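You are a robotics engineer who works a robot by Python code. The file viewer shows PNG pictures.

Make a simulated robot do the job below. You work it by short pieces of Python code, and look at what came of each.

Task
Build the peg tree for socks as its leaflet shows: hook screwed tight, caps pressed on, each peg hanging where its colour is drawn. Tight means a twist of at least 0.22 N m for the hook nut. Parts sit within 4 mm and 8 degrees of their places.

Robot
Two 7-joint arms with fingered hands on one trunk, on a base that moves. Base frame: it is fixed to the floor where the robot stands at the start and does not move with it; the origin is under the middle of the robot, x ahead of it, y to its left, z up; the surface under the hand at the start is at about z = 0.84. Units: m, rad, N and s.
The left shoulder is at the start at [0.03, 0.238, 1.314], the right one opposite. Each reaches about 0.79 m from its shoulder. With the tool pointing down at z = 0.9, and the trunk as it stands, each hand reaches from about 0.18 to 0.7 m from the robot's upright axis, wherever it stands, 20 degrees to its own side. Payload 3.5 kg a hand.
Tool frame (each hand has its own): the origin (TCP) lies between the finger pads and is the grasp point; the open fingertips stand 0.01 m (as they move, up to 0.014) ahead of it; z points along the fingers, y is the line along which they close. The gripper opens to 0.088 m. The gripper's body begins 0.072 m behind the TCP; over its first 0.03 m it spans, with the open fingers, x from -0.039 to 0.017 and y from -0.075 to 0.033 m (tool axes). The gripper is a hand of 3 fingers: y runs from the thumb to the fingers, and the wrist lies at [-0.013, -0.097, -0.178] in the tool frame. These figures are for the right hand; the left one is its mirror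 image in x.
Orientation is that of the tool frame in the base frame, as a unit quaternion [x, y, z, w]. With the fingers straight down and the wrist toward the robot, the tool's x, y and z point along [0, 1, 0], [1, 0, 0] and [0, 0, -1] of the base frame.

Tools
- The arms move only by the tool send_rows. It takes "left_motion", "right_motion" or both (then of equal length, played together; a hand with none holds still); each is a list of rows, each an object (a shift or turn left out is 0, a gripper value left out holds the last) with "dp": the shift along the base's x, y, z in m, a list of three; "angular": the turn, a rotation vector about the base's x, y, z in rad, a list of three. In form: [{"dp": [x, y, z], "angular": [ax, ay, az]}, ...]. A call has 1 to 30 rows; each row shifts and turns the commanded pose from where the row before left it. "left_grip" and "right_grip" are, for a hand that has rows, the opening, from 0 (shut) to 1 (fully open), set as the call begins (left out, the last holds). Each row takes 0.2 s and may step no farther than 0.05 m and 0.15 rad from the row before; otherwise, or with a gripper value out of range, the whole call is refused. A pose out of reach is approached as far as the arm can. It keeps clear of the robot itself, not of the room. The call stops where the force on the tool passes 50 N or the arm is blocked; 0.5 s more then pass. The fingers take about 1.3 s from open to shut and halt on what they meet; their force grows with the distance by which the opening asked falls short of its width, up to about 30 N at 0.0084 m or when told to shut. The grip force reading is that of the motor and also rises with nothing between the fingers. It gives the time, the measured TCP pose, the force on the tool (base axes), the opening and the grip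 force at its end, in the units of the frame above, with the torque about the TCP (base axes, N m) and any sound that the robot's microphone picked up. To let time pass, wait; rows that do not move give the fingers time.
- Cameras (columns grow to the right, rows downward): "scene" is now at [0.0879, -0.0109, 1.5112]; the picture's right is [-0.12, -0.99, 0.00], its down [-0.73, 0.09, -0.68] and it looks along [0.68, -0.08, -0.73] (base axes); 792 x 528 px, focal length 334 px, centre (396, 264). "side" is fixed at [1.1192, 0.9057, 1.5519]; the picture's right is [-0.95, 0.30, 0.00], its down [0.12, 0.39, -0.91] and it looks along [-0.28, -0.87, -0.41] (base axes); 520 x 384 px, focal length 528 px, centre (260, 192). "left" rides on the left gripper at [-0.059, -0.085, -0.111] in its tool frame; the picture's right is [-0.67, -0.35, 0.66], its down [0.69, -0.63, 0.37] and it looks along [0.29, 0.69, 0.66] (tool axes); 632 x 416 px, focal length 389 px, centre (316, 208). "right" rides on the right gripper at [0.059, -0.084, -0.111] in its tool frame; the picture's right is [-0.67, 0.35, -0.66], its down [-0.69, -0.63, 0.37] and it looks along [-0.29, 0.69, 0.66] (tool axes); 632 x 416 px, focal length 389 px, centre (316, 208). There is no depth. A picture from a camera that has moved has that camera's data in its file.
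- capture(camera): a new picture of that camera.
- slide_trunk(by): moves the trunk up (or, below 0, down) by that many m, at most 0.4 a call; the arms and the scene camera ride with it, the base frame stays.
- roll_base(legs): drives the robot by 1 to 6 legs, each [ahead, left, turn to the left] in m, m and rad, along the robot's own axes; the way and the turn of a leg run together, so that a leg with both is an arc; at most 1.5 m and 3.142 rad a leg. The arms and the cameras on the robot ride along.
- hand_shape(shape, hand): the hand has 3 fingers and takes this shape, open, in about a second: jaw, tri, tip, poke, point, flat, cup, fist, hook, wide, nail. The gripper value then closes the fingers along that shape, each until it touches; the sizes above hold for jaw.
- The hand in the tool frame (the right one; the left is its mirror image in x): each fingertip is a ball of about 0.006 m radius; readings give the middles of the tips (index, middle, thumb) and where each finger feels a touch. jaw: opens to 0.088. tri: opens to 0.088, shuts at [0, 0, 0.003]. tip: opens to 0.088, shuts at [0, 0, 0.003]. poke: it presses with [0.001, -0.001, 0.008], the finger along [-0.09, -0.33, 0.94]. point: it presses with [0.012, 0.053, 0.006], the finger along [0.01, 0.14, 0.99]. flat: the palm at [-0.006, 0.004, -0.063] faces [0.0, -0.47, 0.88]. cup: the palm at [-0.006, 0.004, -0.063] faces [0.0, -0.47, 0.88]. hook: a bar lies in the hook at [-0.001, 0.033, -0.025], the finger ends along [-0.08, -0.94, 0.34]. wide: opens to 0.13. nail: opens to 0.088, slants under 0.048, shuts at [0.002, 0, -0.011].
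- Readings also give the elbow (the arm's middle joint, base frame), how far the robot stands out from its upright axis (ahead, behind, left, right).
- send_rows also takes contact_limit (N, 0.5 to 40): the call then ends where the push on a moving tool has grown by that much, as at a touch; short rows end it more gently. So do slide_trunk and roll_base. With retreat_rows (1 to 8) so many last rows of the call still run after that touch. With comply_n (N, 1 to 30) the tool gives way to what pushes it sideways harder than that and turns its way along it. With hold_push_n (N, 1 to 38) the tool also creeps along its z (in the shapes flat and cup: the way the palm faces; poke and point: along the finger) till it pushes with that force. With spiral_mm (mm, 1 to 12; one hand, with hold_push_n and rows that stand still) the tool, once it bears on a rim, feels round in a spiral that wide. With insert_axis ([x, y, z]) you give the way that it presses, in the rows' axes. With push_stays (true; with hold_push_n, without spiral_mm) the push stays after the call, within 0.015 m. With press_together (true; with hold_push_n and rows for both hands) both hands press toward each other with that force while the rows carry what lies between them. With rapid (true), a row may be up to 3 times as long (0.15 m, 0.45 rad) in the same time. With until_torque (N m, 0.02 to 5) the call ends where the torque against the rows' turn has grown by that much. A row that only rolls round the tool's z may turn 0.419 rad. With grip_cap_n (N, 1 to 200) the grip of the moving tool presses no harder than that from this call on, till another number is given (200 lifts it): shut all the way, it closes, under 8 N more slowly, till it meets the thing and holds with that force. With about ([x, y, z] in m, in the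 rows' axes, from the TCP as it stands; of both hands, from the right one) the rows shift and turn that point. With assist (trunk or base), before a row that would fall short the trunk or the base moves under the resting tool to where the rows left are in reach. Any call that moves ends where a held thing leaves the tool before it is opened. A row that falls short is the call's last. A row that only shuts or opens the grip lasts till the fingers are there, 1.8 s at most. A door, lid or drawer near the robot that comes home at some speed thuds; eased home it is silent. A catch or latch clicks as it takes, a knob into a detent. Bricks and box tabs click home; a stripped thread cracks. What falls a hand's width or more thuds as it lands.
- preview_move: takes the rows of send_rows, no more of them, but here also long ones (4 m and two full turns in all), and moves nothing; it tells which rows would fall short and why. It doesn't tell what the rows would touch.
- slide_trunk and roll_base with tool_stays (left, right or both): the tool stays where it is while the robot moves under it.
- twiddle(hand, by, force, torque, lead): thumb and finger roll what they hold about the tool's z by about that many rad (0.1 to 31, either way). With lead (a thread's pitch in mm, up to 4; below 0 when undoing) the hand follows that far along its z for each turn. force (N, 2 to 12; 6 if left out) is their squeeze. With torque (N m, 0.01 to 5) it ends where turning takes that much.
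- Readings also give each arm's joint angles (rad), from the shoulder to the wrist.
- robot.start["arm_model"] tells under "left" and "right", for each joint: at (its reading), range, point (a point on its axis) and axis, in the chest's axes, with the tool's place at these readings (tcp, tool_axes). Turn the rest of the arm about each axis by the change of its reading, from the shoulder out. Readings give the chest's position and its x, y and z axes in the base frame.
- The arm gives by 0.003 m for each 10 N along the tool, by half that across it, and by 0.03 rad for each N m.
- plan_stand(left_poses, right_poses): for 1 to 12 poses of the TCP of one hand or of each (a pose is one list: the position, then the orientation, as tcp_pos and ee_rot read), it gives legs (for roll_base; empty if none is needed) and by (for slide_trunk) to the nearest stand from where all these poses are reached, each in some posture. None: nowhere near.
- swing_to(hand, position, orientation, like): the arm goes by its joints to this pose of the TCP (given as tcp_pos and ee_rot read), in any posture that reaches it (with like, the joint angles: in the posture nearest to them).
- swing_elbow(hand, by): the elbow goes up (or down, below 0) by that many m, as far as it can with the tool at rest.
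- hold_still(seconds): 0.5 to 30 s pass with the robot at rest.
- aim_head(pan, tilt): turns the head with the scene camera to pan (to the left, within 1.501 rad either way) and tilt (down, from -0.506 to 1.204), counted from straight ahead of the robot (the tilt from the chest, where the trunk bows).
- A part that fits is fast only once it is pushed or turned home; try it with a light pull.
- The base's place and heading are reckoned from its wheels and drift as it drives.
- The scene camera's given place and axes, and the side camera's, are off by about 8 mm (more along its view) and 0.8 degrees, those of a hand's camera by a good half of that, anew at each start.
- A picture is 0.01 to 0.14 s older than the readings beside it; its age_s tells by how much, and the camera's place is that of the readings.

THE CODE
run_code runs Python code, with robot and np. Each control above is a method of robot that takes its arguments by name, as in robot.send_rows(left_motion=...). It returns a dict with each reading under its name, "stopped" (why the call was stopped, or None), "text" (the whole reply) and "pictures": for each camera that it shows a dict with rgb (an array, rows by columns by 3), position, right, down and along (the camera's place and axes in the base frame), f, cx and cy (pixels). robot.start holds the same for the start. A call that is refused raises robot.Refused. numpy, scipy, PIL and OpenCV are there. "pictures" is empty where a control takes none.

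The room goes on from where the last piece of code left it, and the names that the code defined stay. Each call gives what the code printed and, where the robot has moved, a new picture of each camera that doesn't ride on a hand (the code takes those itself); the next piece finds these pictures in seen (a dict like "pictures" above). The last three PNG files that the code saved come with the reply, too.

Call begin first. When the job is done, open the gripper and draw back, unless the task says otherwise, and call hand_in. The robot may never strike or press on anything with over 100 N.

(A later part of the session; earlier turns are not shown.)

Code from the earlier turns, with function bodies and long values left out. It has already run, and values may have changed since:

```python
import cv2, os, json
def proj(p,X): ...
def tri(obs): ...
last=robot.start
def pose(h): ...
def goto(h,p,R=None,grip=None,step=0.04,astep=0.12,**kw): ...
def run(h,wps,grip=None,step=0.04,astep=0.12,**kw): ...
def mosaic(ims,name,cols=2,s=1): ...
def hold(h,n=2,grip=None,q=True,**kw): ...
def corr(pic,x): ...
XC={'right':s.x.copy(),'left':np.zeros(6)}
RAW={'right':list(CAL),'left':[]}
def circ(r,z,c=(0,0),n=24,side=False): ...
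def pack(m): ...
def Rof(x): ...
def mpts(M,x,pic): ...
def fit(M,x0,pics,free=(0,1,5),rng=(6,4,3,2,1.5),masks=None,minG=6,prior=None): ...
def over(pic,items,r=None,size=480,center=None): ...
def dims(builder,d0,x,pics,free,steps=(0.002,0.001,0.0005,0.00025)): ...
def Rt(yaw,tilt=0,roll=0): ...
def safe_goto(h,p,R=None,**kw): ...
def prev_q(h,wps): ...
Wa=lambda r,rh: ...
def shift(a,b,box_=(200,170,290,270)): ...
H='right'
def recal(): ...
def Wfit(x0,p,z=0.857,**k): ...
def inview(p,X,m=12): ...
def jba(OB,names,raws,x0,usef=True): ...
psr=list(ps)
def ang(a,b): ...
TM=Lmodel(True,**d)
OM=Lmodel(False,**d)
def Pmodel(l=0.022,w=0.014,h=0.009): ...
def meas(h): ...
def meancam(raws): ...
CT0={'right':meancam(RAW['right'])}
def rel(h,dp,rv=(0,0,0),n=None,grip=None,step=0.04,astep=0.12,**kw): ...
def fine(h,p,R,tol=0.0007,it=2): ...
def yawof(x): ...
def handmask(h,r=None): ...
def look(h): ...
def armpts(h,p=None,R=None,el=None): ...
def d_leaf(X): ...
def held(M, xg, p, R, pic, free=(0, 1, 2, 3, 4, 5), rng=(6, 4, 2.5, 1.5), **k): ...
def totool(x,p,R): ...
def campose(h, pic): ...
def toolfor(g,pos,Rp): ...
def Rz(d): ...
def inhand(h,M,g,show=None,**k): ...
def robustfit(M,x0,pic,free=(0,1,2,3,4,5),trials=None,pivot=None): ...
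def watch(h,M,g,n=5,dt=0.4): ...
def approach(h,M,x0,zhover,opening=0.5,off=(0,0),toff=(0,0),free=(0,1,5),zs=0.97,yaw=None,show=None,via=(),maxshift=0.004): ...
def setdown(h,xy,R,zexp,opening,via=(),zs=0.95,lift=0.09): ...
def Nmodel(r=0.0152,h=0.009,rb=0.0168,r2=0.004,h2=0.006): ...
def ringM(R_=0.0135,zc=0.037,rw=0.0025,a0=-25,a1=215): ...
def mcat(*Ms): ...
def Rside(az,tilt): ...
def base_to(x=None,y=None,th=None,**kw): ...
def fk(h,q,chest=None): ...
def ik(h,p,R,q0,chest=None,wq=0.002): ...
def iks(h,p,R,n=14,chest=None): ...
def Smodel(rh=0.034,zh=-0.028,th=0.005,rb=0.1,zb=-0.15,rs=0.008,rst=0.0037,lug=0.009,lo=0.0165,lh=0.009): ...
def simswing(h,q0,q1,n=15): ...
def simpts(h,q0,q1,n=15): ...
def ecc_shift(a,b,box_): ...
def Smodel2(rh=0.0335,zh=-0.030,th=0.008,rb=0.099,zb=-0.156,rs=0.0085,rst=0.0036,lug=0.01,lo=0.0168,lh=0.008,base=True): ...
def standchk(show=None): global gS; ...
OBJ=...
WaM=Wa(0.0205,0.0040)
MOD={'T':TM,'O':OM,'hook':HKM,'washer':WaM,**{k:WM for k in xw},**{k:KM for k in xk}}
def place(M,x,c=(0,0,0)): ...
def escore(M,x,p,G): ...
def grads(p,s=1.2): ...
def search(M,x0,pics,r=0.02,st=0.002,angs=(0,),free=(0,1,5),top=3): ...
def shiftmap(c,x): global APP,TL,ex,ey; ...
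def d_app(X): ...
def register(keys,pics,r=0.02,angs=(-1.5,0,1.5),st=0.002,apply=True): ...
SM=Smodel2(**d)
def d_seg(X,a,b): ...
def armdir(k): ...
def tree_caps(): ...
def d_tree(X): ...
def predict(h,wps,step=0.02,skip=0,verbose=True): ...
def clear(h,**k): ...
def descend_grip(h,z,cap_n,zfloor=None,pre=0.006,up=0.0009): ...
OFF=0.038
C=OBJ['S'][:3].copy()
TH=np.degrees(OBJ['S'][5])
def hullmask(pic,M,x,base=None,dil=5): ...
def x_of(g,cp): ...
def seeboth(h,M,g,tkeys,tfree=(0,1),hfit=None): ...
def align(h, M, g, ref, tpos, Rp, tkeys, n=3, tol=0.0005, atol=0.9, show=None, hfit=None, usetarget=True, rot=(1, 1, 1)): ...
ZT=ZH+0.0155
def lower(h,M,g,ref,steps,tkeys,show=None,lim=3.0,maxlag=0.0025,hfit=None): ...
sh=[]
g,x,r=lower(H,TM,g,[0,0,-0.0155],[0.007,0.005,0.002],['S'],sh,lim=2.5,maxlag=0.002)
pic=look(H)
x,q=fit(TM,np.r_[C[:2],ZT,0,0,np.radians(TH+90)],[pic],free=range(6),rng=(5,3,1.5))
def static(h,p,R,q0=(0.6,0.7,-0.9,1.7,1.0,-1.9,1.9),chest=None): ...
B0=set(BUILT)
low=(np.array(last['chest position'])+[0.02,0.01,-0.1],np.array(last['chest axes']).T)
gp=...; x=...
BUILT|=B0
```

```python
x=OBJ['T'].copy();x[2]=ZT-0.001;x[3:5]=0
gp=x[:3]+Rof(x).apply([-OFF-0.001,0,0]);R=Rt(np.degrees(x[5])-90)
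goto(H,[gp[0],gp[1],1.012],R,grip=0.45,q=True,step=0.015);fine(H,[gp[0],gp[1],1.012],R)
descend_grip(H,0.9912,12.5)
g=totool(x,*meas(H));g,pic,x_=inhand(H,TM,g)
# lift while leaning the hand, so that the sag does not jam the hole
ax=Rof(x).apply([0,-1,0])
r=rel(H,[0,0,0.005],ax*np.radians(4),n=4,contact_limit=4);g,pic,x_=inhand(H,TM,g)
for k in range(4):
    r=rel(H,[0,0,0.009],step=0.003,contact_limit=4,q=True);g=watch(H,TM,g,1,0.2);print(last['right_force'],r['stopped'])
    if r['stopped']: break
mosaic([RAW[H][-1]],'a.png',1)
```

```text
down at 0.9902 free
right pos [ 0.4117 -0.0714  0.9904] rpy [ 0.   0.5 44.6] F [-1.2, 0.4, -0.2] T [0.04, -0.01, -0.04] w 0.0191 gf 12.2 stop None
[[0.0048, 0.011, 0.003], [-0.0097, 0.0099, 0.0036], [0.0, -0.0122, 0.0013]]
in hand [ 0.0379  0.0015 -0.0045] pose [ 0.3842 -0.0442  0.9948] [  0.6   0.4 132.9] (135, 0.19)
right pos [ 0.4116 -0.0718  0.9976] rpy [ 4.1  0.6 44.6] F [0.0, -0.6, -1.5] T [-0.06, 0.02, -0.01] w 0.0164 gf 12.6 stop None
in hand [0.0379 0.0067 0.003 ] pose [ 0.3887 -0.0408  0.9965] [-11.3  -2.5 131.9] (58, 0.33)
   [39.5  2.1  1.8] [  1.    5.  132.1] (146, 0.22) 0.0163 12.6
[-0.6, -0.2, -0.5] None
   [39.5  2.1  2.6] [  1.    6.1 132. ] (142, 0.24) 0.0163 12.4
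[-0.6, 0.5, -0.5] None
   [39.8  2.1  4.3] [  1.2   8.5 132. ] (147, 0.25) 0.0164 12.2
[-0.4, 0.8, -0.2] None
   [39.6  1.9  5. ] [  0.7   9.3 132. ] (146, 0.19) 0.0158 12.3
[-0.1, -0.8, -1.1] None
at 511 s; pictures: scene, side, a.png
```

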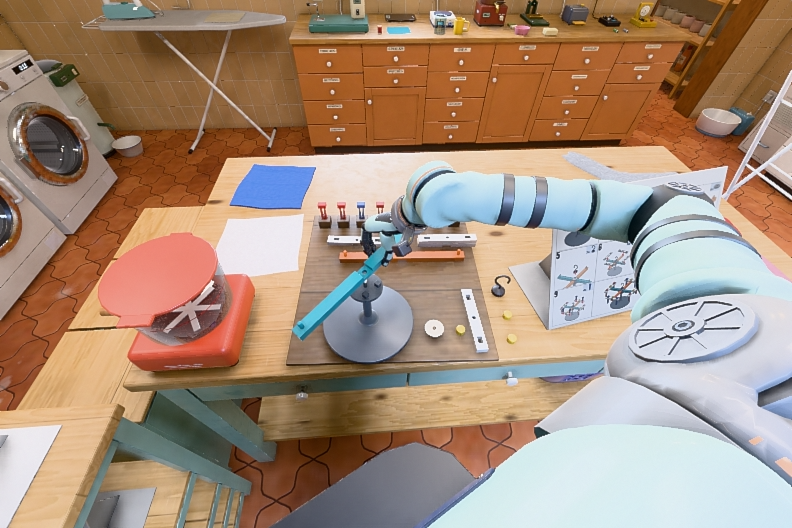

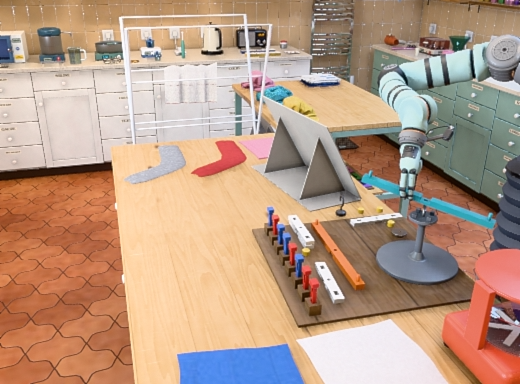

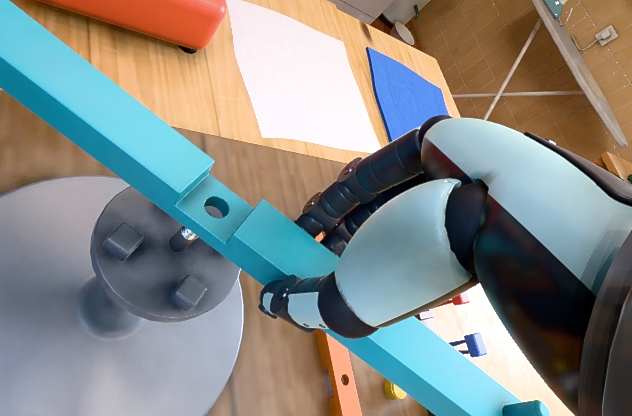

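```python
BUILT.clear()
w1=toolfor(g,[C[0],C[1],1.042],Rz(TH+90));w2=toolfor(g,[C[0],C[1],1.042],Rz(TH+135));w3=toolfor(g,[C[0],C[1],1.042],Rz(TH+180))
t=prev_q(H,[w1,w2,w3]);assert 'fall short' not in t,t
run(H,[w1,w2,w3],step=0.02,astep=0.1)
sh=[]
g,x,e=align(H,TM,g,[0,0,-0.0155],[C[0],C[1],1.0165],Rz(TH+180),['S'],show=sh,tol=0.0007,atol=1.2)
if np.linalg.norm(e[:2])<0.0012:
    rel(H,[e[0],e[1],0],q=True)
    g,x,r=lower(H,TM,g,[0,0,-0.0155],[0.011,0.011],['S'],sh)
mosaic(sh,'a.png',2)
```

```text
right pos [ 0.4112 -0.0157  1.038 ] rpy [ 13.6  -0.9 136.4] F [-0.5, -0.4, -0.6] T [0.02, -0.03, -0.01] w 0.0157 gf 12.2 stop None
  err mm [ 1.7 -0.4 -9. ] deg [-2.7  2.3  1.9] held (151, 0.22) target [ 0.5 -0.4] (157, 0.27) in hand [39.6  2.3  7.3]
  err mm [-1.   0.3  0.4] deg [-0.1  0.4 -0.9] held (154, 0.18) target [1.2 0. ] (140, 0.32) in hand [39.3  1.8  7.5]
  err mm [0.6 0.2 0.5] deg [-0.3  0.1 -0.2] held (152, 0.19) target [ 1.  -1.1] (146, 0.32) in hand [39.3  1.8  7.7]
  ref [ 0.3852 -0.0426  1.0041] deg [  -0.8    0.3 -135.1] lag mm -0.3 (151, 0.18) F [-0.7, -0.5, -1.6]  
  ref [ 0.3855 -0.0443  0.9924] deg [  -0.9    0.8 -134.4] lag mm -0.4 (149, 0.09) F [-0.4, 0.0, -1.1]
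at 522 s; pictures: scene, side, a.png
```

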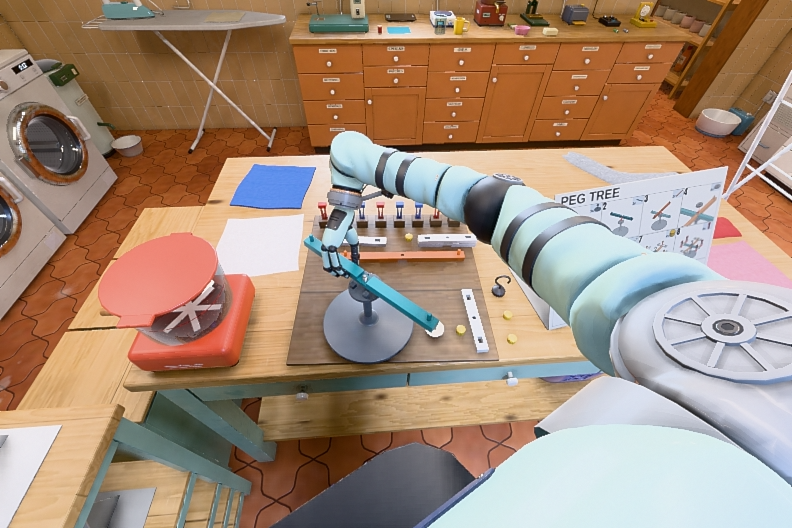

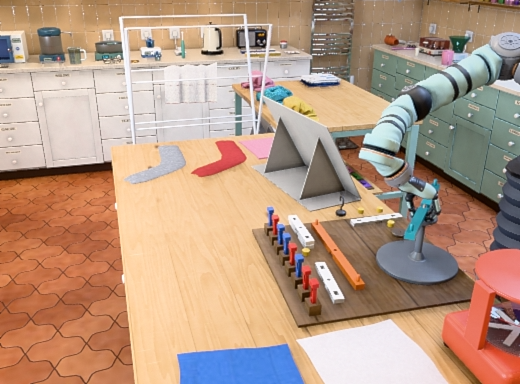

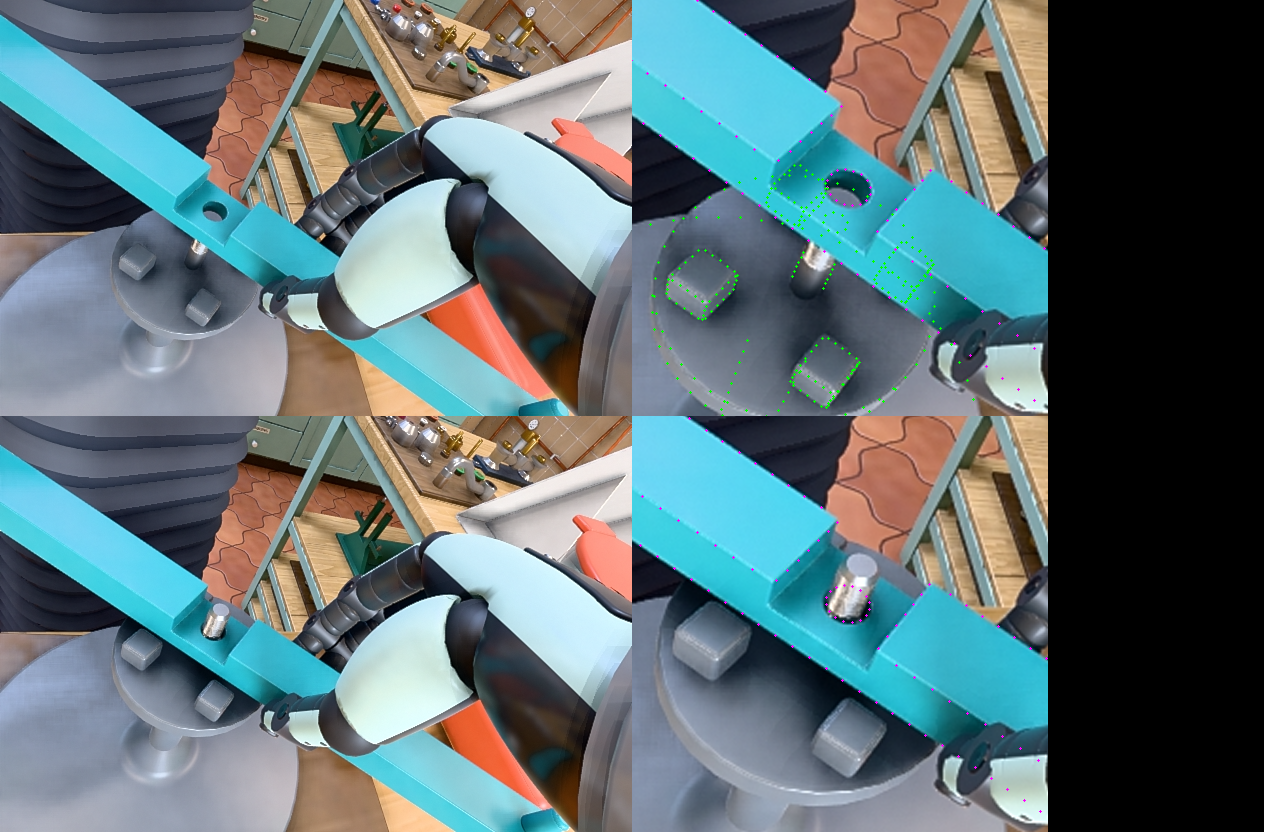

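```python
sh=[]
rel(H,[-0.0005,0.0005,0],[0,0,-0.02],q=True)
g,x,r=lower(H,TM,g,[0,0,-0.0155],[0.007,0.005,0.0015],['S'],sh,lim=2.5,maxlag=0.002)
if x[2]<ZT+0.002:
    hold(H,3,0.45,q=False)
    rel(H,[0,0,0.02],step=0.007,q=True); rel(H,[0,0,0.05],step=0.02,q=True)
    goto(H,[0.42,-0.08,1.07],Rt(110),q=True)
    pic=look(H)
    x,q=fit(TM,np.r_[C[:2],ZT,0,0,np.radians(TH)],[pic],free=range(6),rng=(5,3,1.5));print(x,np.degrees(x[3:]),q);OBJ['T']=x
    BUILT|={'arm0','arm2'}
    sh+=[pic,over(pic,[(TM,x),(SM,OBJ['S'])],size=416,r=110,center=x[:3])]
mosaic(sh,'a.png',2)
```

```text
ref [ 0.3842 -0.0446  0.9837] deg [  -1.1    2.5 -136.1] lag mm -1.1 (149, 0.08) F [-0.3, 0.3, -1.2]  
  ref [ 0.3846 -0.0435  0.9811] deg [  -1.3    0.4 -136. ] lag mm 1.3 (145, 0.11) F [-0.8, -1.1, 0.0]  
  ref [ 0.3846 -0.0436  0.9808] deg [  -0.7    0.2 -136. ] lag mm 0.2 (144, 0.1) F [0.8, -0.1, -0.5] STOP 
right pos [ 0.4127 -0.0144  0.9918] rpy [ 17.7  -1.1 136.6] F [0.4, -0.8, 0.1] T [0.01, 0.03, 0.01] w 0.0377 gf 0.1 stop None
[ 0.3845 -0.0419  0.9936  0.0047  0.0069  0.7733] [ 0.2709  0.3959 44.3053] (159, 0.03)
at 533 s; pictures: scene, side, a.png
```

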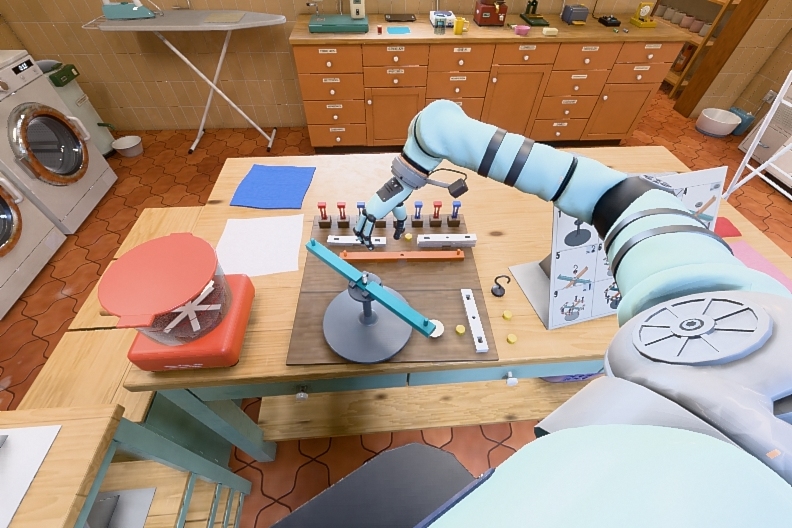

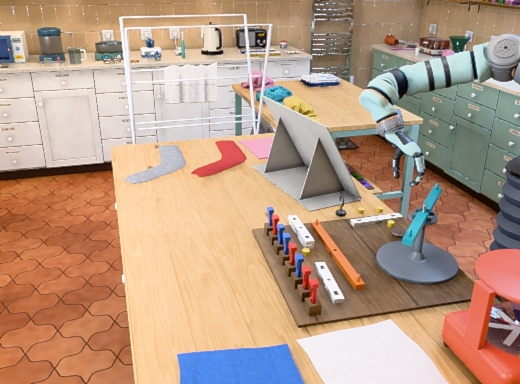

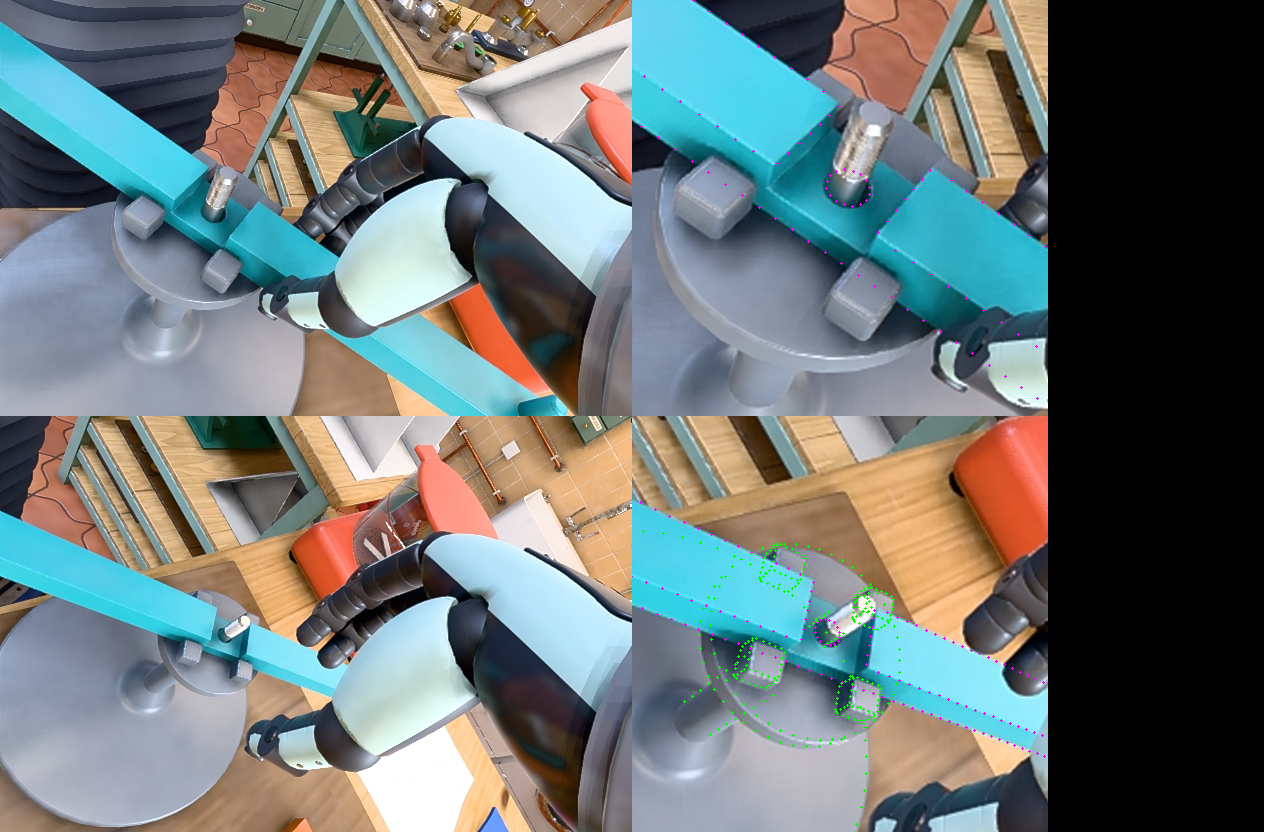

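```python
OBJ['T']=np.r_[C[:2],0.996,0,0,np.radians(44.3)]
OFF=0.036;sh=[]
x=OBJ['O'];gp=x[:3]+Rof(x).apply([-OFF,0,0])
predict(H,[([0.52,-0.16,1.07],Rt(30)),([gp[0],gp[1],1.02],Rt(yawof(x))),([gp[0],gp[1],0.859],Rt(yawof(x)))])
x=approach(H,OM,OBJ['O'],0.89,opening=0.42,off=(-OFF,0),show=sh,zs=1.02,via=[([0.52,-0.16,1.07],Rt(30))])
descend_grip(H,0.8595,13,zfloor=True)
g=totool(x,*meas(H))
g,pic,x_=inhand(H,OM,g,sh)
rel(H,[0,0,0.035],step=0.007)
g=watch(H,OM,g,2,0.2)
mosaic(sh+[RAW[H][-1]],'a.png',3)
```

```text
to [ 0.52 -0.16  1.07] tree 0.068 (0) leaf 0.174 app 0.250 margin 0.69 err 0.0000 elbow [ 0.26 -0.45  1.25]
  to [ 0.562 -0.175  1.02 ] tree 0.133 (6) leaf 0.159 app 0.307 margin 0.76 err 0.0000 elbow [ 0.28 -0.4   1.21]
  to [ 0.562 -0.175  0.859] tree 0.044 (6) leaf 0.142 app 0.293 margin 0.93 err 0.0000 elbow [ 0.26 -0.36  1.14]
seen [ 0.5658 -0.1395  0.8635] 86.1 (151, 0.24) shift mm [ 1.1 -0.1] tree 0.049 leaf 0.142 app 0.295 elbow [0.2668, -0.3744, 1.1557]
down at 0.8599 touch
right pos [ 0.5641 -0.1753  0.8601] rpy [ 0.2 -0.2 -3.8] F [0.3, 0.1, 0.1] T [0.0, -0.02, 0.0] w 0.0177 gf 12.6 stop None
[[0.0051, 0.0107, 0.0026], [-0.0101, 0.0098, 0.0026], [0.0001, -0.0112, 0.0021]]
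in hand [ 0.0349  0.     -0.0029] pose [ 0.5661 -0.1386  0.8627] [ 0.8  0.2 85.8] (138, 0.03)
right pos [ 0.5644 -0.1727  0.8954] rpy [ 0.2 -0.2 -3.8] F [0.6, -0.2, 0.0] T [-0.03, 0.01, 0.0] w 0.0172 gf 13.0 stop None
   [35.2  0.1  1.2] [ 0.8  5.1 86.6] (140, 0.11) 0.0172 12.5
   [35.7  0.1  1.2] [ 0.8  4.8 86.8] (139, 0.03) 0.0172 13.1
at 547 s; pictures: scene, side, a.png
```

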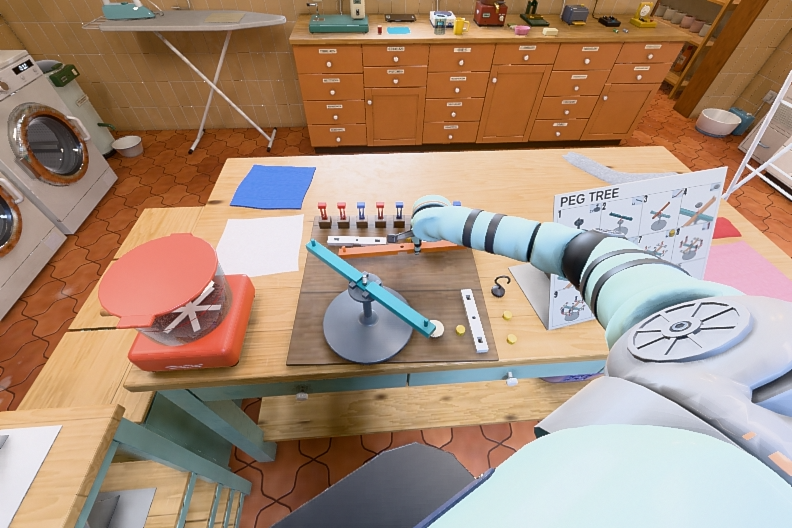

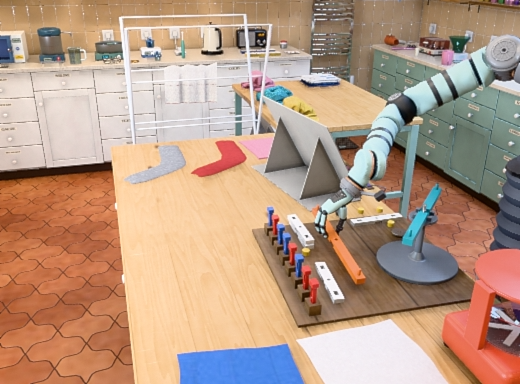

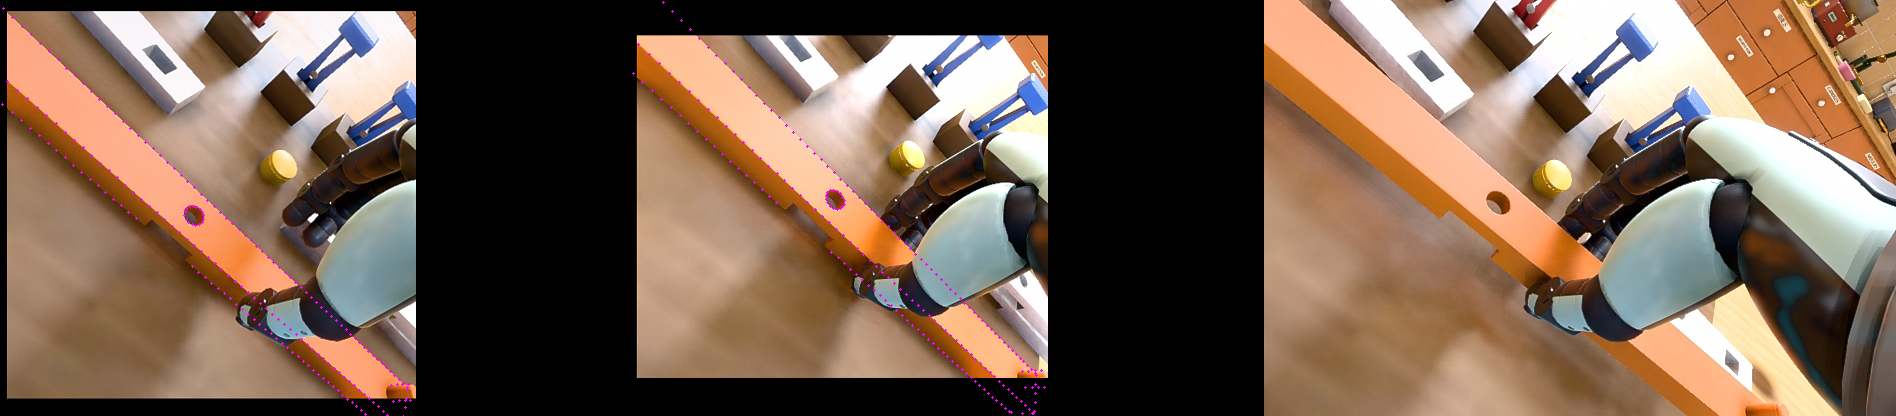

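```python
MOD['F']=pack(circ(0.099,-0.156,n=90));OBJ['F']=OBJ['S'].copy()
p0,R0=pose(H);xw_=x_of(g,(p0,R0))
w1=toolfor(g,[xw_[0],xw_[1],1.065],Rz(86));w2=toolfor(g,[C[0],C[1],1.065],Rz(TH+90.4));w3=toolfor(g,[C[0],C[1],1.04],Rz(TH+90.4))
run(H,[w1,w2,w3],step=0.022,astep=0.08);print(clear(H))
sh=[]
g,x,e=align(H,OM,g,[0,0,-0.0077],[C[0],C[1],1.0165],Rz(TH+90.4),['T','F'],show=sh,tol=0.0007,atol=1.2)
if np.linalg.norm(e[:2])<0.0012:
    rel(H,[e[0],e[1],0],q=True)
    g,x,r=lower(H,OM,g,[0,0,-0.0077],[0.009,0.005],['S'],sh)
mosaic(sh,'a.png',2)
```

```text
right pos [ 0.408  -0.0713  1.0396] rpy [ 4.9 -0.6 43.4] F [-0.4, 0.2, -0.3] T [-0.05, -0.05, -0.02] w 0.0146 gf 13.1 stop None
tree 0.046 leaf 0.192 app 0.239 elbow [0.2588, -0.4291, 1.2083]
  err mm [  1.3   1.3 -14.6] deg [2.3 1.7 1.3] held (142, 0.19) target [-0.2  1.1] (135, 0.46) in hand [35.6  0.2  2.8]
  err mm [ 0.2  0.4 -0.7] deg [0.2 0.3 0.1] held (140, 0.14) target [1.4 1.7] (133, 0.43) in hand [35.7  0.1  2.9]
  ref [ 0.3844 -0.0439  1.0069] deg [ -0.1   0.3 134.3] lag mm -0.1 (141, 0.05) F [-0.6, 0.5, -1.0]  
  ref [ 0.3852 -0.0429  1.0031] deg [ -0.2   0.6 134.1] lag mm -0.1 (143, 0.2) F [-0.6, 0.6, -1.1]
at 556 s; pictures: scene, side, a.png
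```

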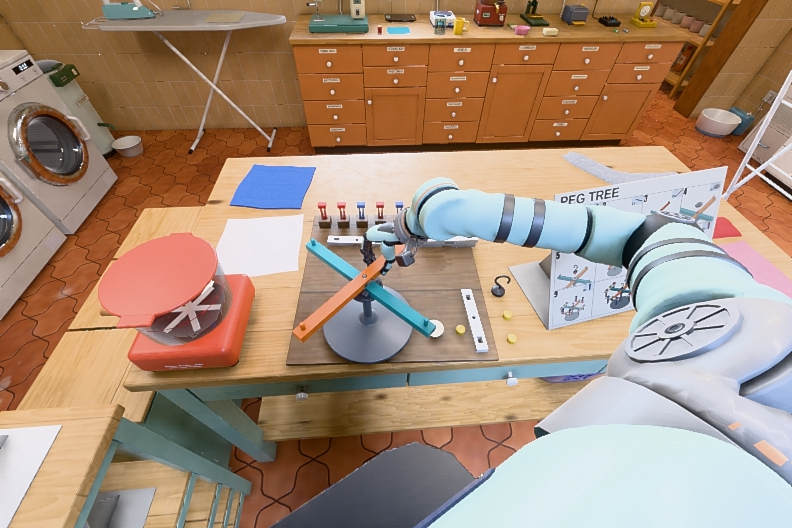

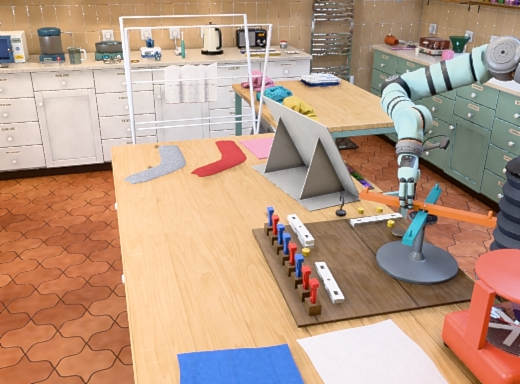

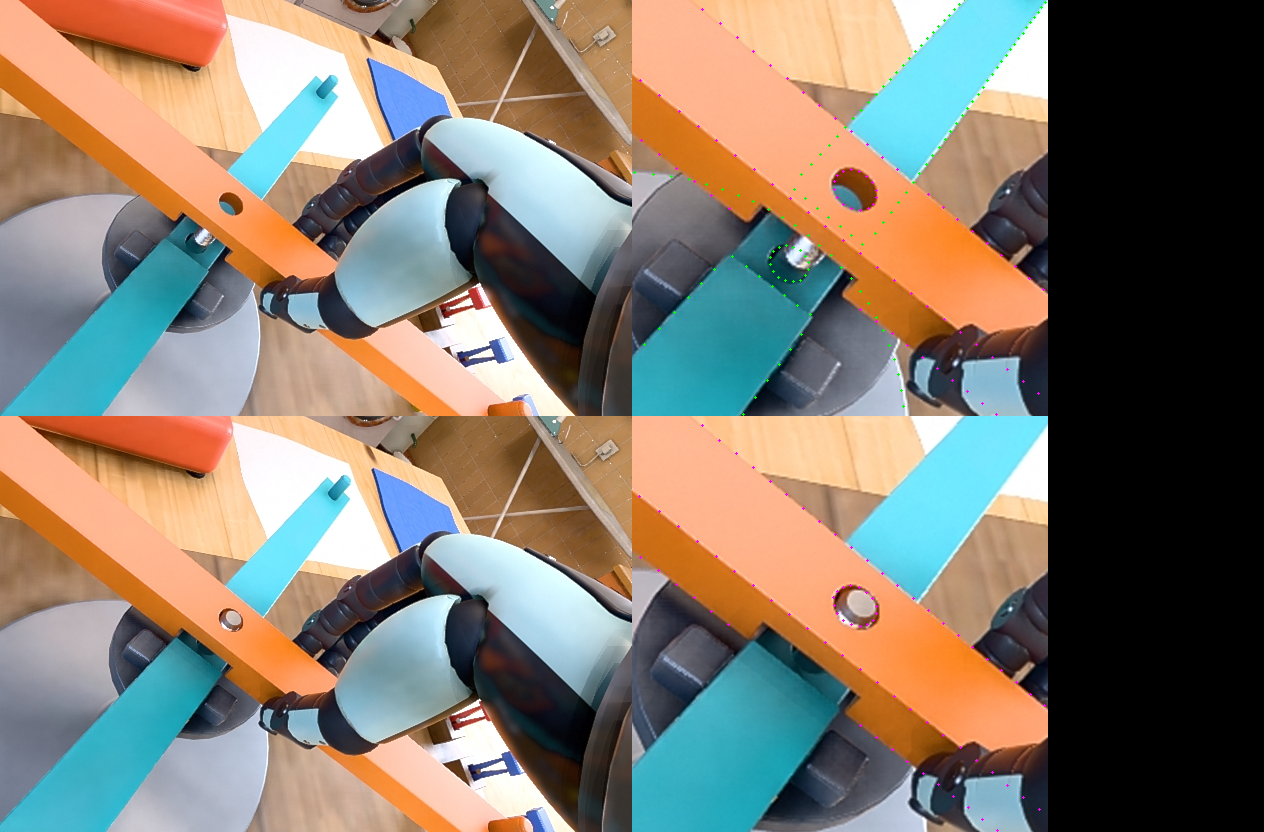

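```python
sh=[]
g,x,r=lower(H,OM,g,[0,0,-0.0077],[0.005,0.005,0.004,0.0015],['S'],sh,lim=2.5,maxlag=0.002)
if x[2]<ZT+0.0015:
    hold(H,3,0.42,q=False)
    rel(H,[0,0,0.02],step=0.007,q=True); rel(H,[0,0,0.05],step=0.02,q=True)
    pic=look(H)
    x,q=fit(OM,np.r_[C[:2],ZT,0,0,np.radians(TH+90)],[pic],free=range(6),rng=(5,3,1.5));print(x,np.degrees(x[3:]),q)
    BUILT|={'arm1','arm3'}
    sh+=[pic,over(pic,[(OM,x)],size=416,r=70,center=x[:3])]
mosaic(sh,'a.png',2)
```

```text
ref [ 0.3863 -0.0426  0.9961] deg [ -0.4   2.1 132.9] lag mm -0.7 (134, 0.13) F [-0.1, 0.4, -1.1]  
  ref [ 0.3846 -0.0427  0.9909] deg [ -0.1   2.3 133.6] lag mm -0.9 (139, 0.13) F [-1.4, 0.1, -1.6]  
  ref [ 0.3857 -0.0442  0.9871] deg [ -0.1   1.  132.7] lag mm 1.3 (140, 0.06) F [-0.3, -0.2, -0.7]  
  ref [ 0.3858 -0.0446  0.9871] deg [  0.2   0.6 132.8] lag mm 0.6 (137, 0.1) F [0.7, -0.1, 1.1]  
right pos [ 0.411  -0.071   0.9915] rpy [ 7.8 -1.2 44.4] F [0.2, 0.3, 1.6] T [0.01, -0.01, 0.01] w 0.0338 gf 0.2 stop None
[ 0.3859 -0.0439  0.9937  0.0034  0.0065  2.3202] [  0.196    0.3745 132.9368] (157, 0.03)
at 565 s; pictures: scene, side, a.png
```

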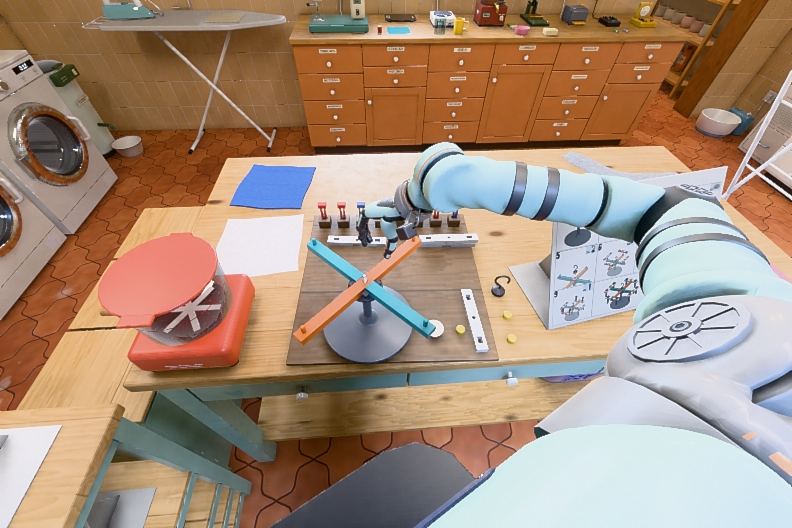

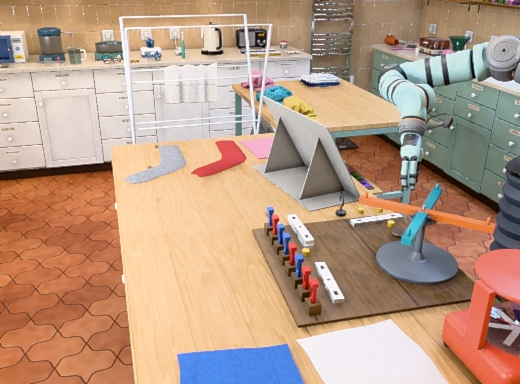

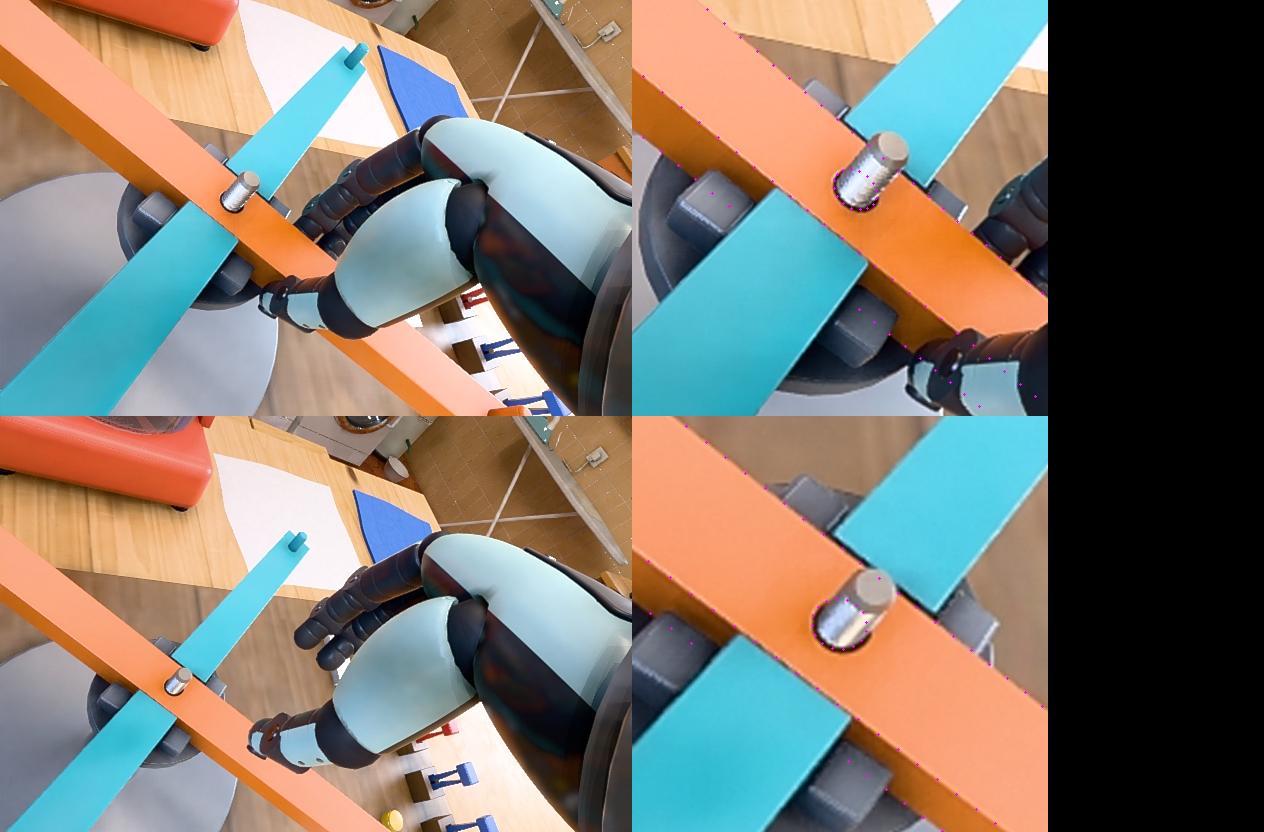

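```python
OBJ['O']=np.r_[C[:2],0.995,0,0,np.radians(133.0)];OBJ['T'][2]=0.995
x=OBJ['washer']
wps=[([0.37,-0.17,1.06],Rt(58)),([x[0],x[1]-0.01,1.0],Rt(58)),([x[0],x[1],0.92],Rt(58)),([x[0],x[1],0.86],Rt(58))]
predict(H,wps)
sh=[]
x=approach(H,WaM,x,0.885,opening=0.64,toff=(-0.002,0),free=(0,1),yaw=58,show=sh,zs=0.92,via=wps[:2])
mosaic([RAW[H][-1],sh[0]],'a.png',2)
```

```text
to [ 0.37 -0.17  1.06] tree 0.065 (0) leaf 0.206 app 0.259 margin 0.27 err 0.0000 elbow [ 0.2  -0.51  1.3 ]
  to [ 0.349 -0.195  1.   ] tree 0.049 (0) leaf 0.182 app 0.338 margin 0.26 err 0.0000 elbow [ 0.18 -0.52  1.28]
  to [ 0.349 -0.185  0.92 ] tree 0.027 (1) leaf 0.161 app 0.345 margin 0.31 err 0.0000 elbow [ 0.17 -0.51  1.21]
  to [ 0.349 -0.185  0.86 ] tree 0.030 (1) leaf 0.144 app 0.345 margin 0.49 err 0.0000 elbow [ 0.17 -0.49  1.17]
seen [ 0.3512 -0.1857  0.8595] -0.2 (45, 0.21) shift mm [ 2.2 -0.3] tree 0.032 leaf 0.155 app 0.342 elbow [0.1749, -0.498, 1.1833]
at 570 s; pictures: scene, side, a.png
```

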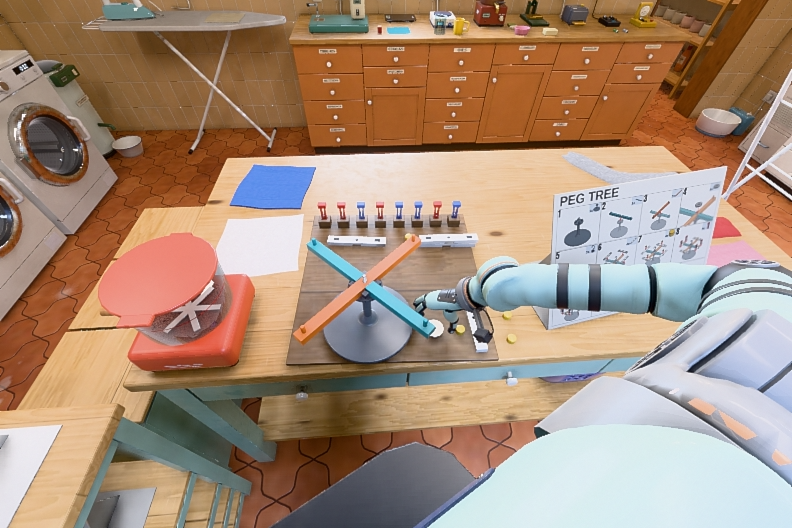

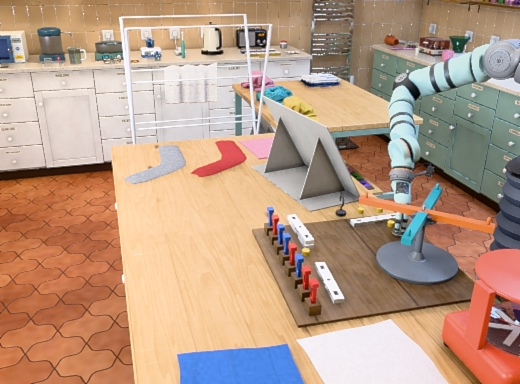

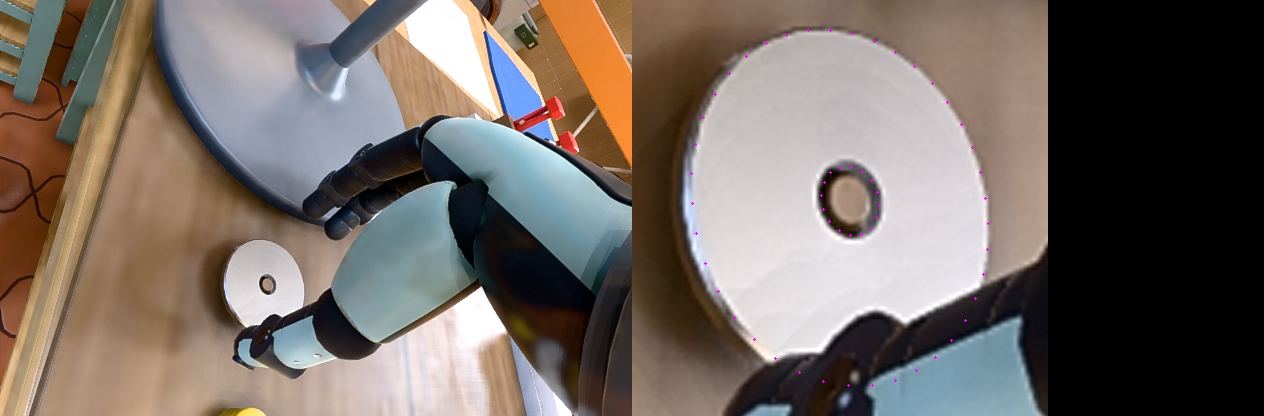

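```python
v1=look(H)
rel(H,[0.03,-0.03,0.01],q=True);v2=look(H)
rel(H,[0.0,0.0,0.0],[0,0,0.5],q=True);v3=look(H);print(clear(H))
rel(H,[0.0,0.0,0.0],[0,0,-0.5],q=True);rel(H,[-0.03,0.03,-0.01],q=True)
hs=[]
for v in(v1,v2,v3):
    y,q=fit(WaM,x,[v],free=(0,1),rng=(8,5,3,1.5));hs.append((v,*proj(v,y[:3])))
X,e=tri(hs);print(X,e)
d,xwa,sc=dims(Wa,dict(r=0.0205,rh=0.0042),np.r_[X,0,0,0],[v1,v2,v3],(0,1,2),steps=(0.0005,0.0002));print(d,xwa)
print(dims(Wa,dict(r=0.0205,rh=0.0042),[0.3576,-0.1933,0.8595,0,0,0],[psr[0],psr[5],psr[7]],(0,1,2),steps=(0.0005,0.0002)))
mosaic([over(v,[(Wa(**d),xwa)],size=416) for v in(v1,v2,v3)],'a.png',3)
```

```text
tree 0.058 leaf 0.081 app 0.369 elbow [0.2072, -0.4886, 1.2193]
[ 0.3492 -0.1871  0.8612] [array([ 1.9, -1.4]), array([-0.9,  0.3]), array([-1.2,  0.5])]
{'r': 0.0205, 'rh': 0.0042} [ 0.3491 -0.1869  0.8619  0.      0.      0.    ]
({'r': 0.0208, 'rh': 0.0044}, array([ 0.3577, -0.1934,  0.8592,  0.    ,  0.    ,  0.    ]), np.float32(95.96959))
at 576 s; pictures: scene, side, a.png
```

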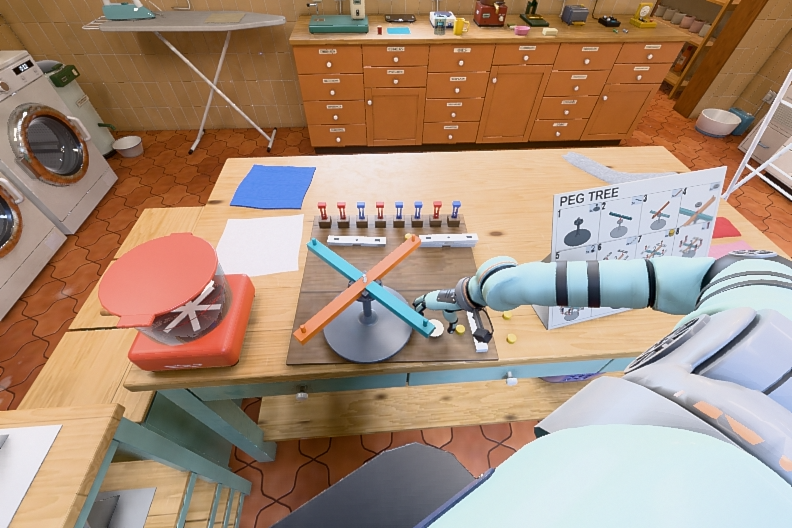

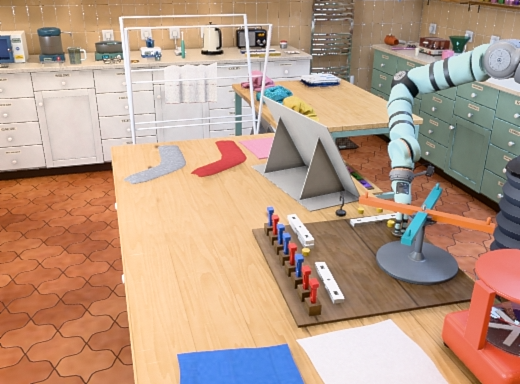

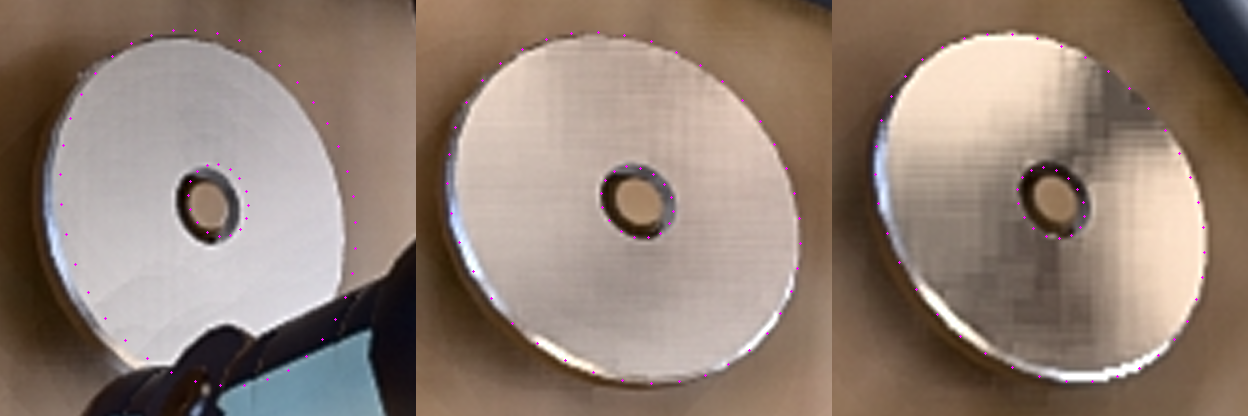

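```python
WaM=Wa(0.0207,0.0043);MOD['washer']=WaM
x=np.r_[0.3497,-0.1864,0.860,0,0,0];R=Rt(58)
fine(H,np.r_[x[:2]-R.apply([-0.002,0,0])[:2],0.885],R)
descend_grip(H,0.8595,11,zfloor=True,up=0.0013)
def tightmask(h):
    m=np.zeros((416,632),np.uint8)+255
    c,A=CT0['right'];cam=corr(dict(position=c,right=A[0],down=A[1],along=A[2],f=389,cx=316,cy=208),XC[h])
    uv=proj(cam,np.array(last[h+'_fingertips']));t=uv[2]
    cv2.fillPoly(m,[np.array([(425,108),(500,115),(632,190),(632,416),(t[0]-20,416),(t[0]-22,t[1]-8),(t[0]+2,t[1]-22),(332,t[1]-22),(333,262),(365,215),(420,182)]).astype(np.int32)],0)
    return m
def wfit(pic,x0,cp,M=None,free=(0,1,2,3,4)):
    pic['mask']=tightmask(H);return fit(M or WaM,x0,[pic],free=free,rng=(6,4,2.5,1.5))
g=totool(x,*meas(H));sh=[]
def chk(M,g,hf):
    pic=look(H);cp=campose(H,pic);x_,q=hf(pic,x_of(g,cp),cp);g=totool(x_,*cp);print(x_[:3],np.degrees(x_[3:]).round(1),q,'in hand',(g[0]*1000).round(1),last['right_grip_width'],last['right_gripper_force'])
    sh.append(over(pic,[(M,x_)],size=416,r=75,center=x_[:3]));return g
g=chk(WaM,g,wfit)
r=rel(H,[0,0,0.008],step=0.002,contact_limit=4);g=chk(WaM,g,wfit)
mosaic(sh,'a.png',3)
```

```text
down at 0.8599 touch
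right pos [ 0.3484 -0.1874  0.8602] rpy [-0.3 -0.1 58.1] F [1.0, 0.6, 0.9] T [0.01, 0.0, -0.03] w 0.0351 gf 7.8 stop None
[[0.0051, 0.0199, 0.003], [-0.0074, 0.0198, 0.0031], [-0.0006, -0.019, 0.0025]]
[ 0.3625 -0.175   0.8422] [49.1  3.6 -0. ] (21, 0.17) in hand [-5.5 16.4 18.8] 0.0251 6.5
right pos [ 0.3476 -0.1881  0.8664] rpy [-0.2 -0.2 58.1] F [0.7, -0.2, 1.0] T [-0.03, 0.01, -0.02] w 0.0168 gf 9.2 stop stopped in row 4 (right hand): the held thing left the tool; the commanded pose is now the measured one
[ 0.3661 -0.1754  0.8476] [51.8 -5.7  0. ] (28, 0.15) in hand [-8.9 19.  20.5] 0.0 3.9
at 585 s; pictures: scene, side, a.png
```

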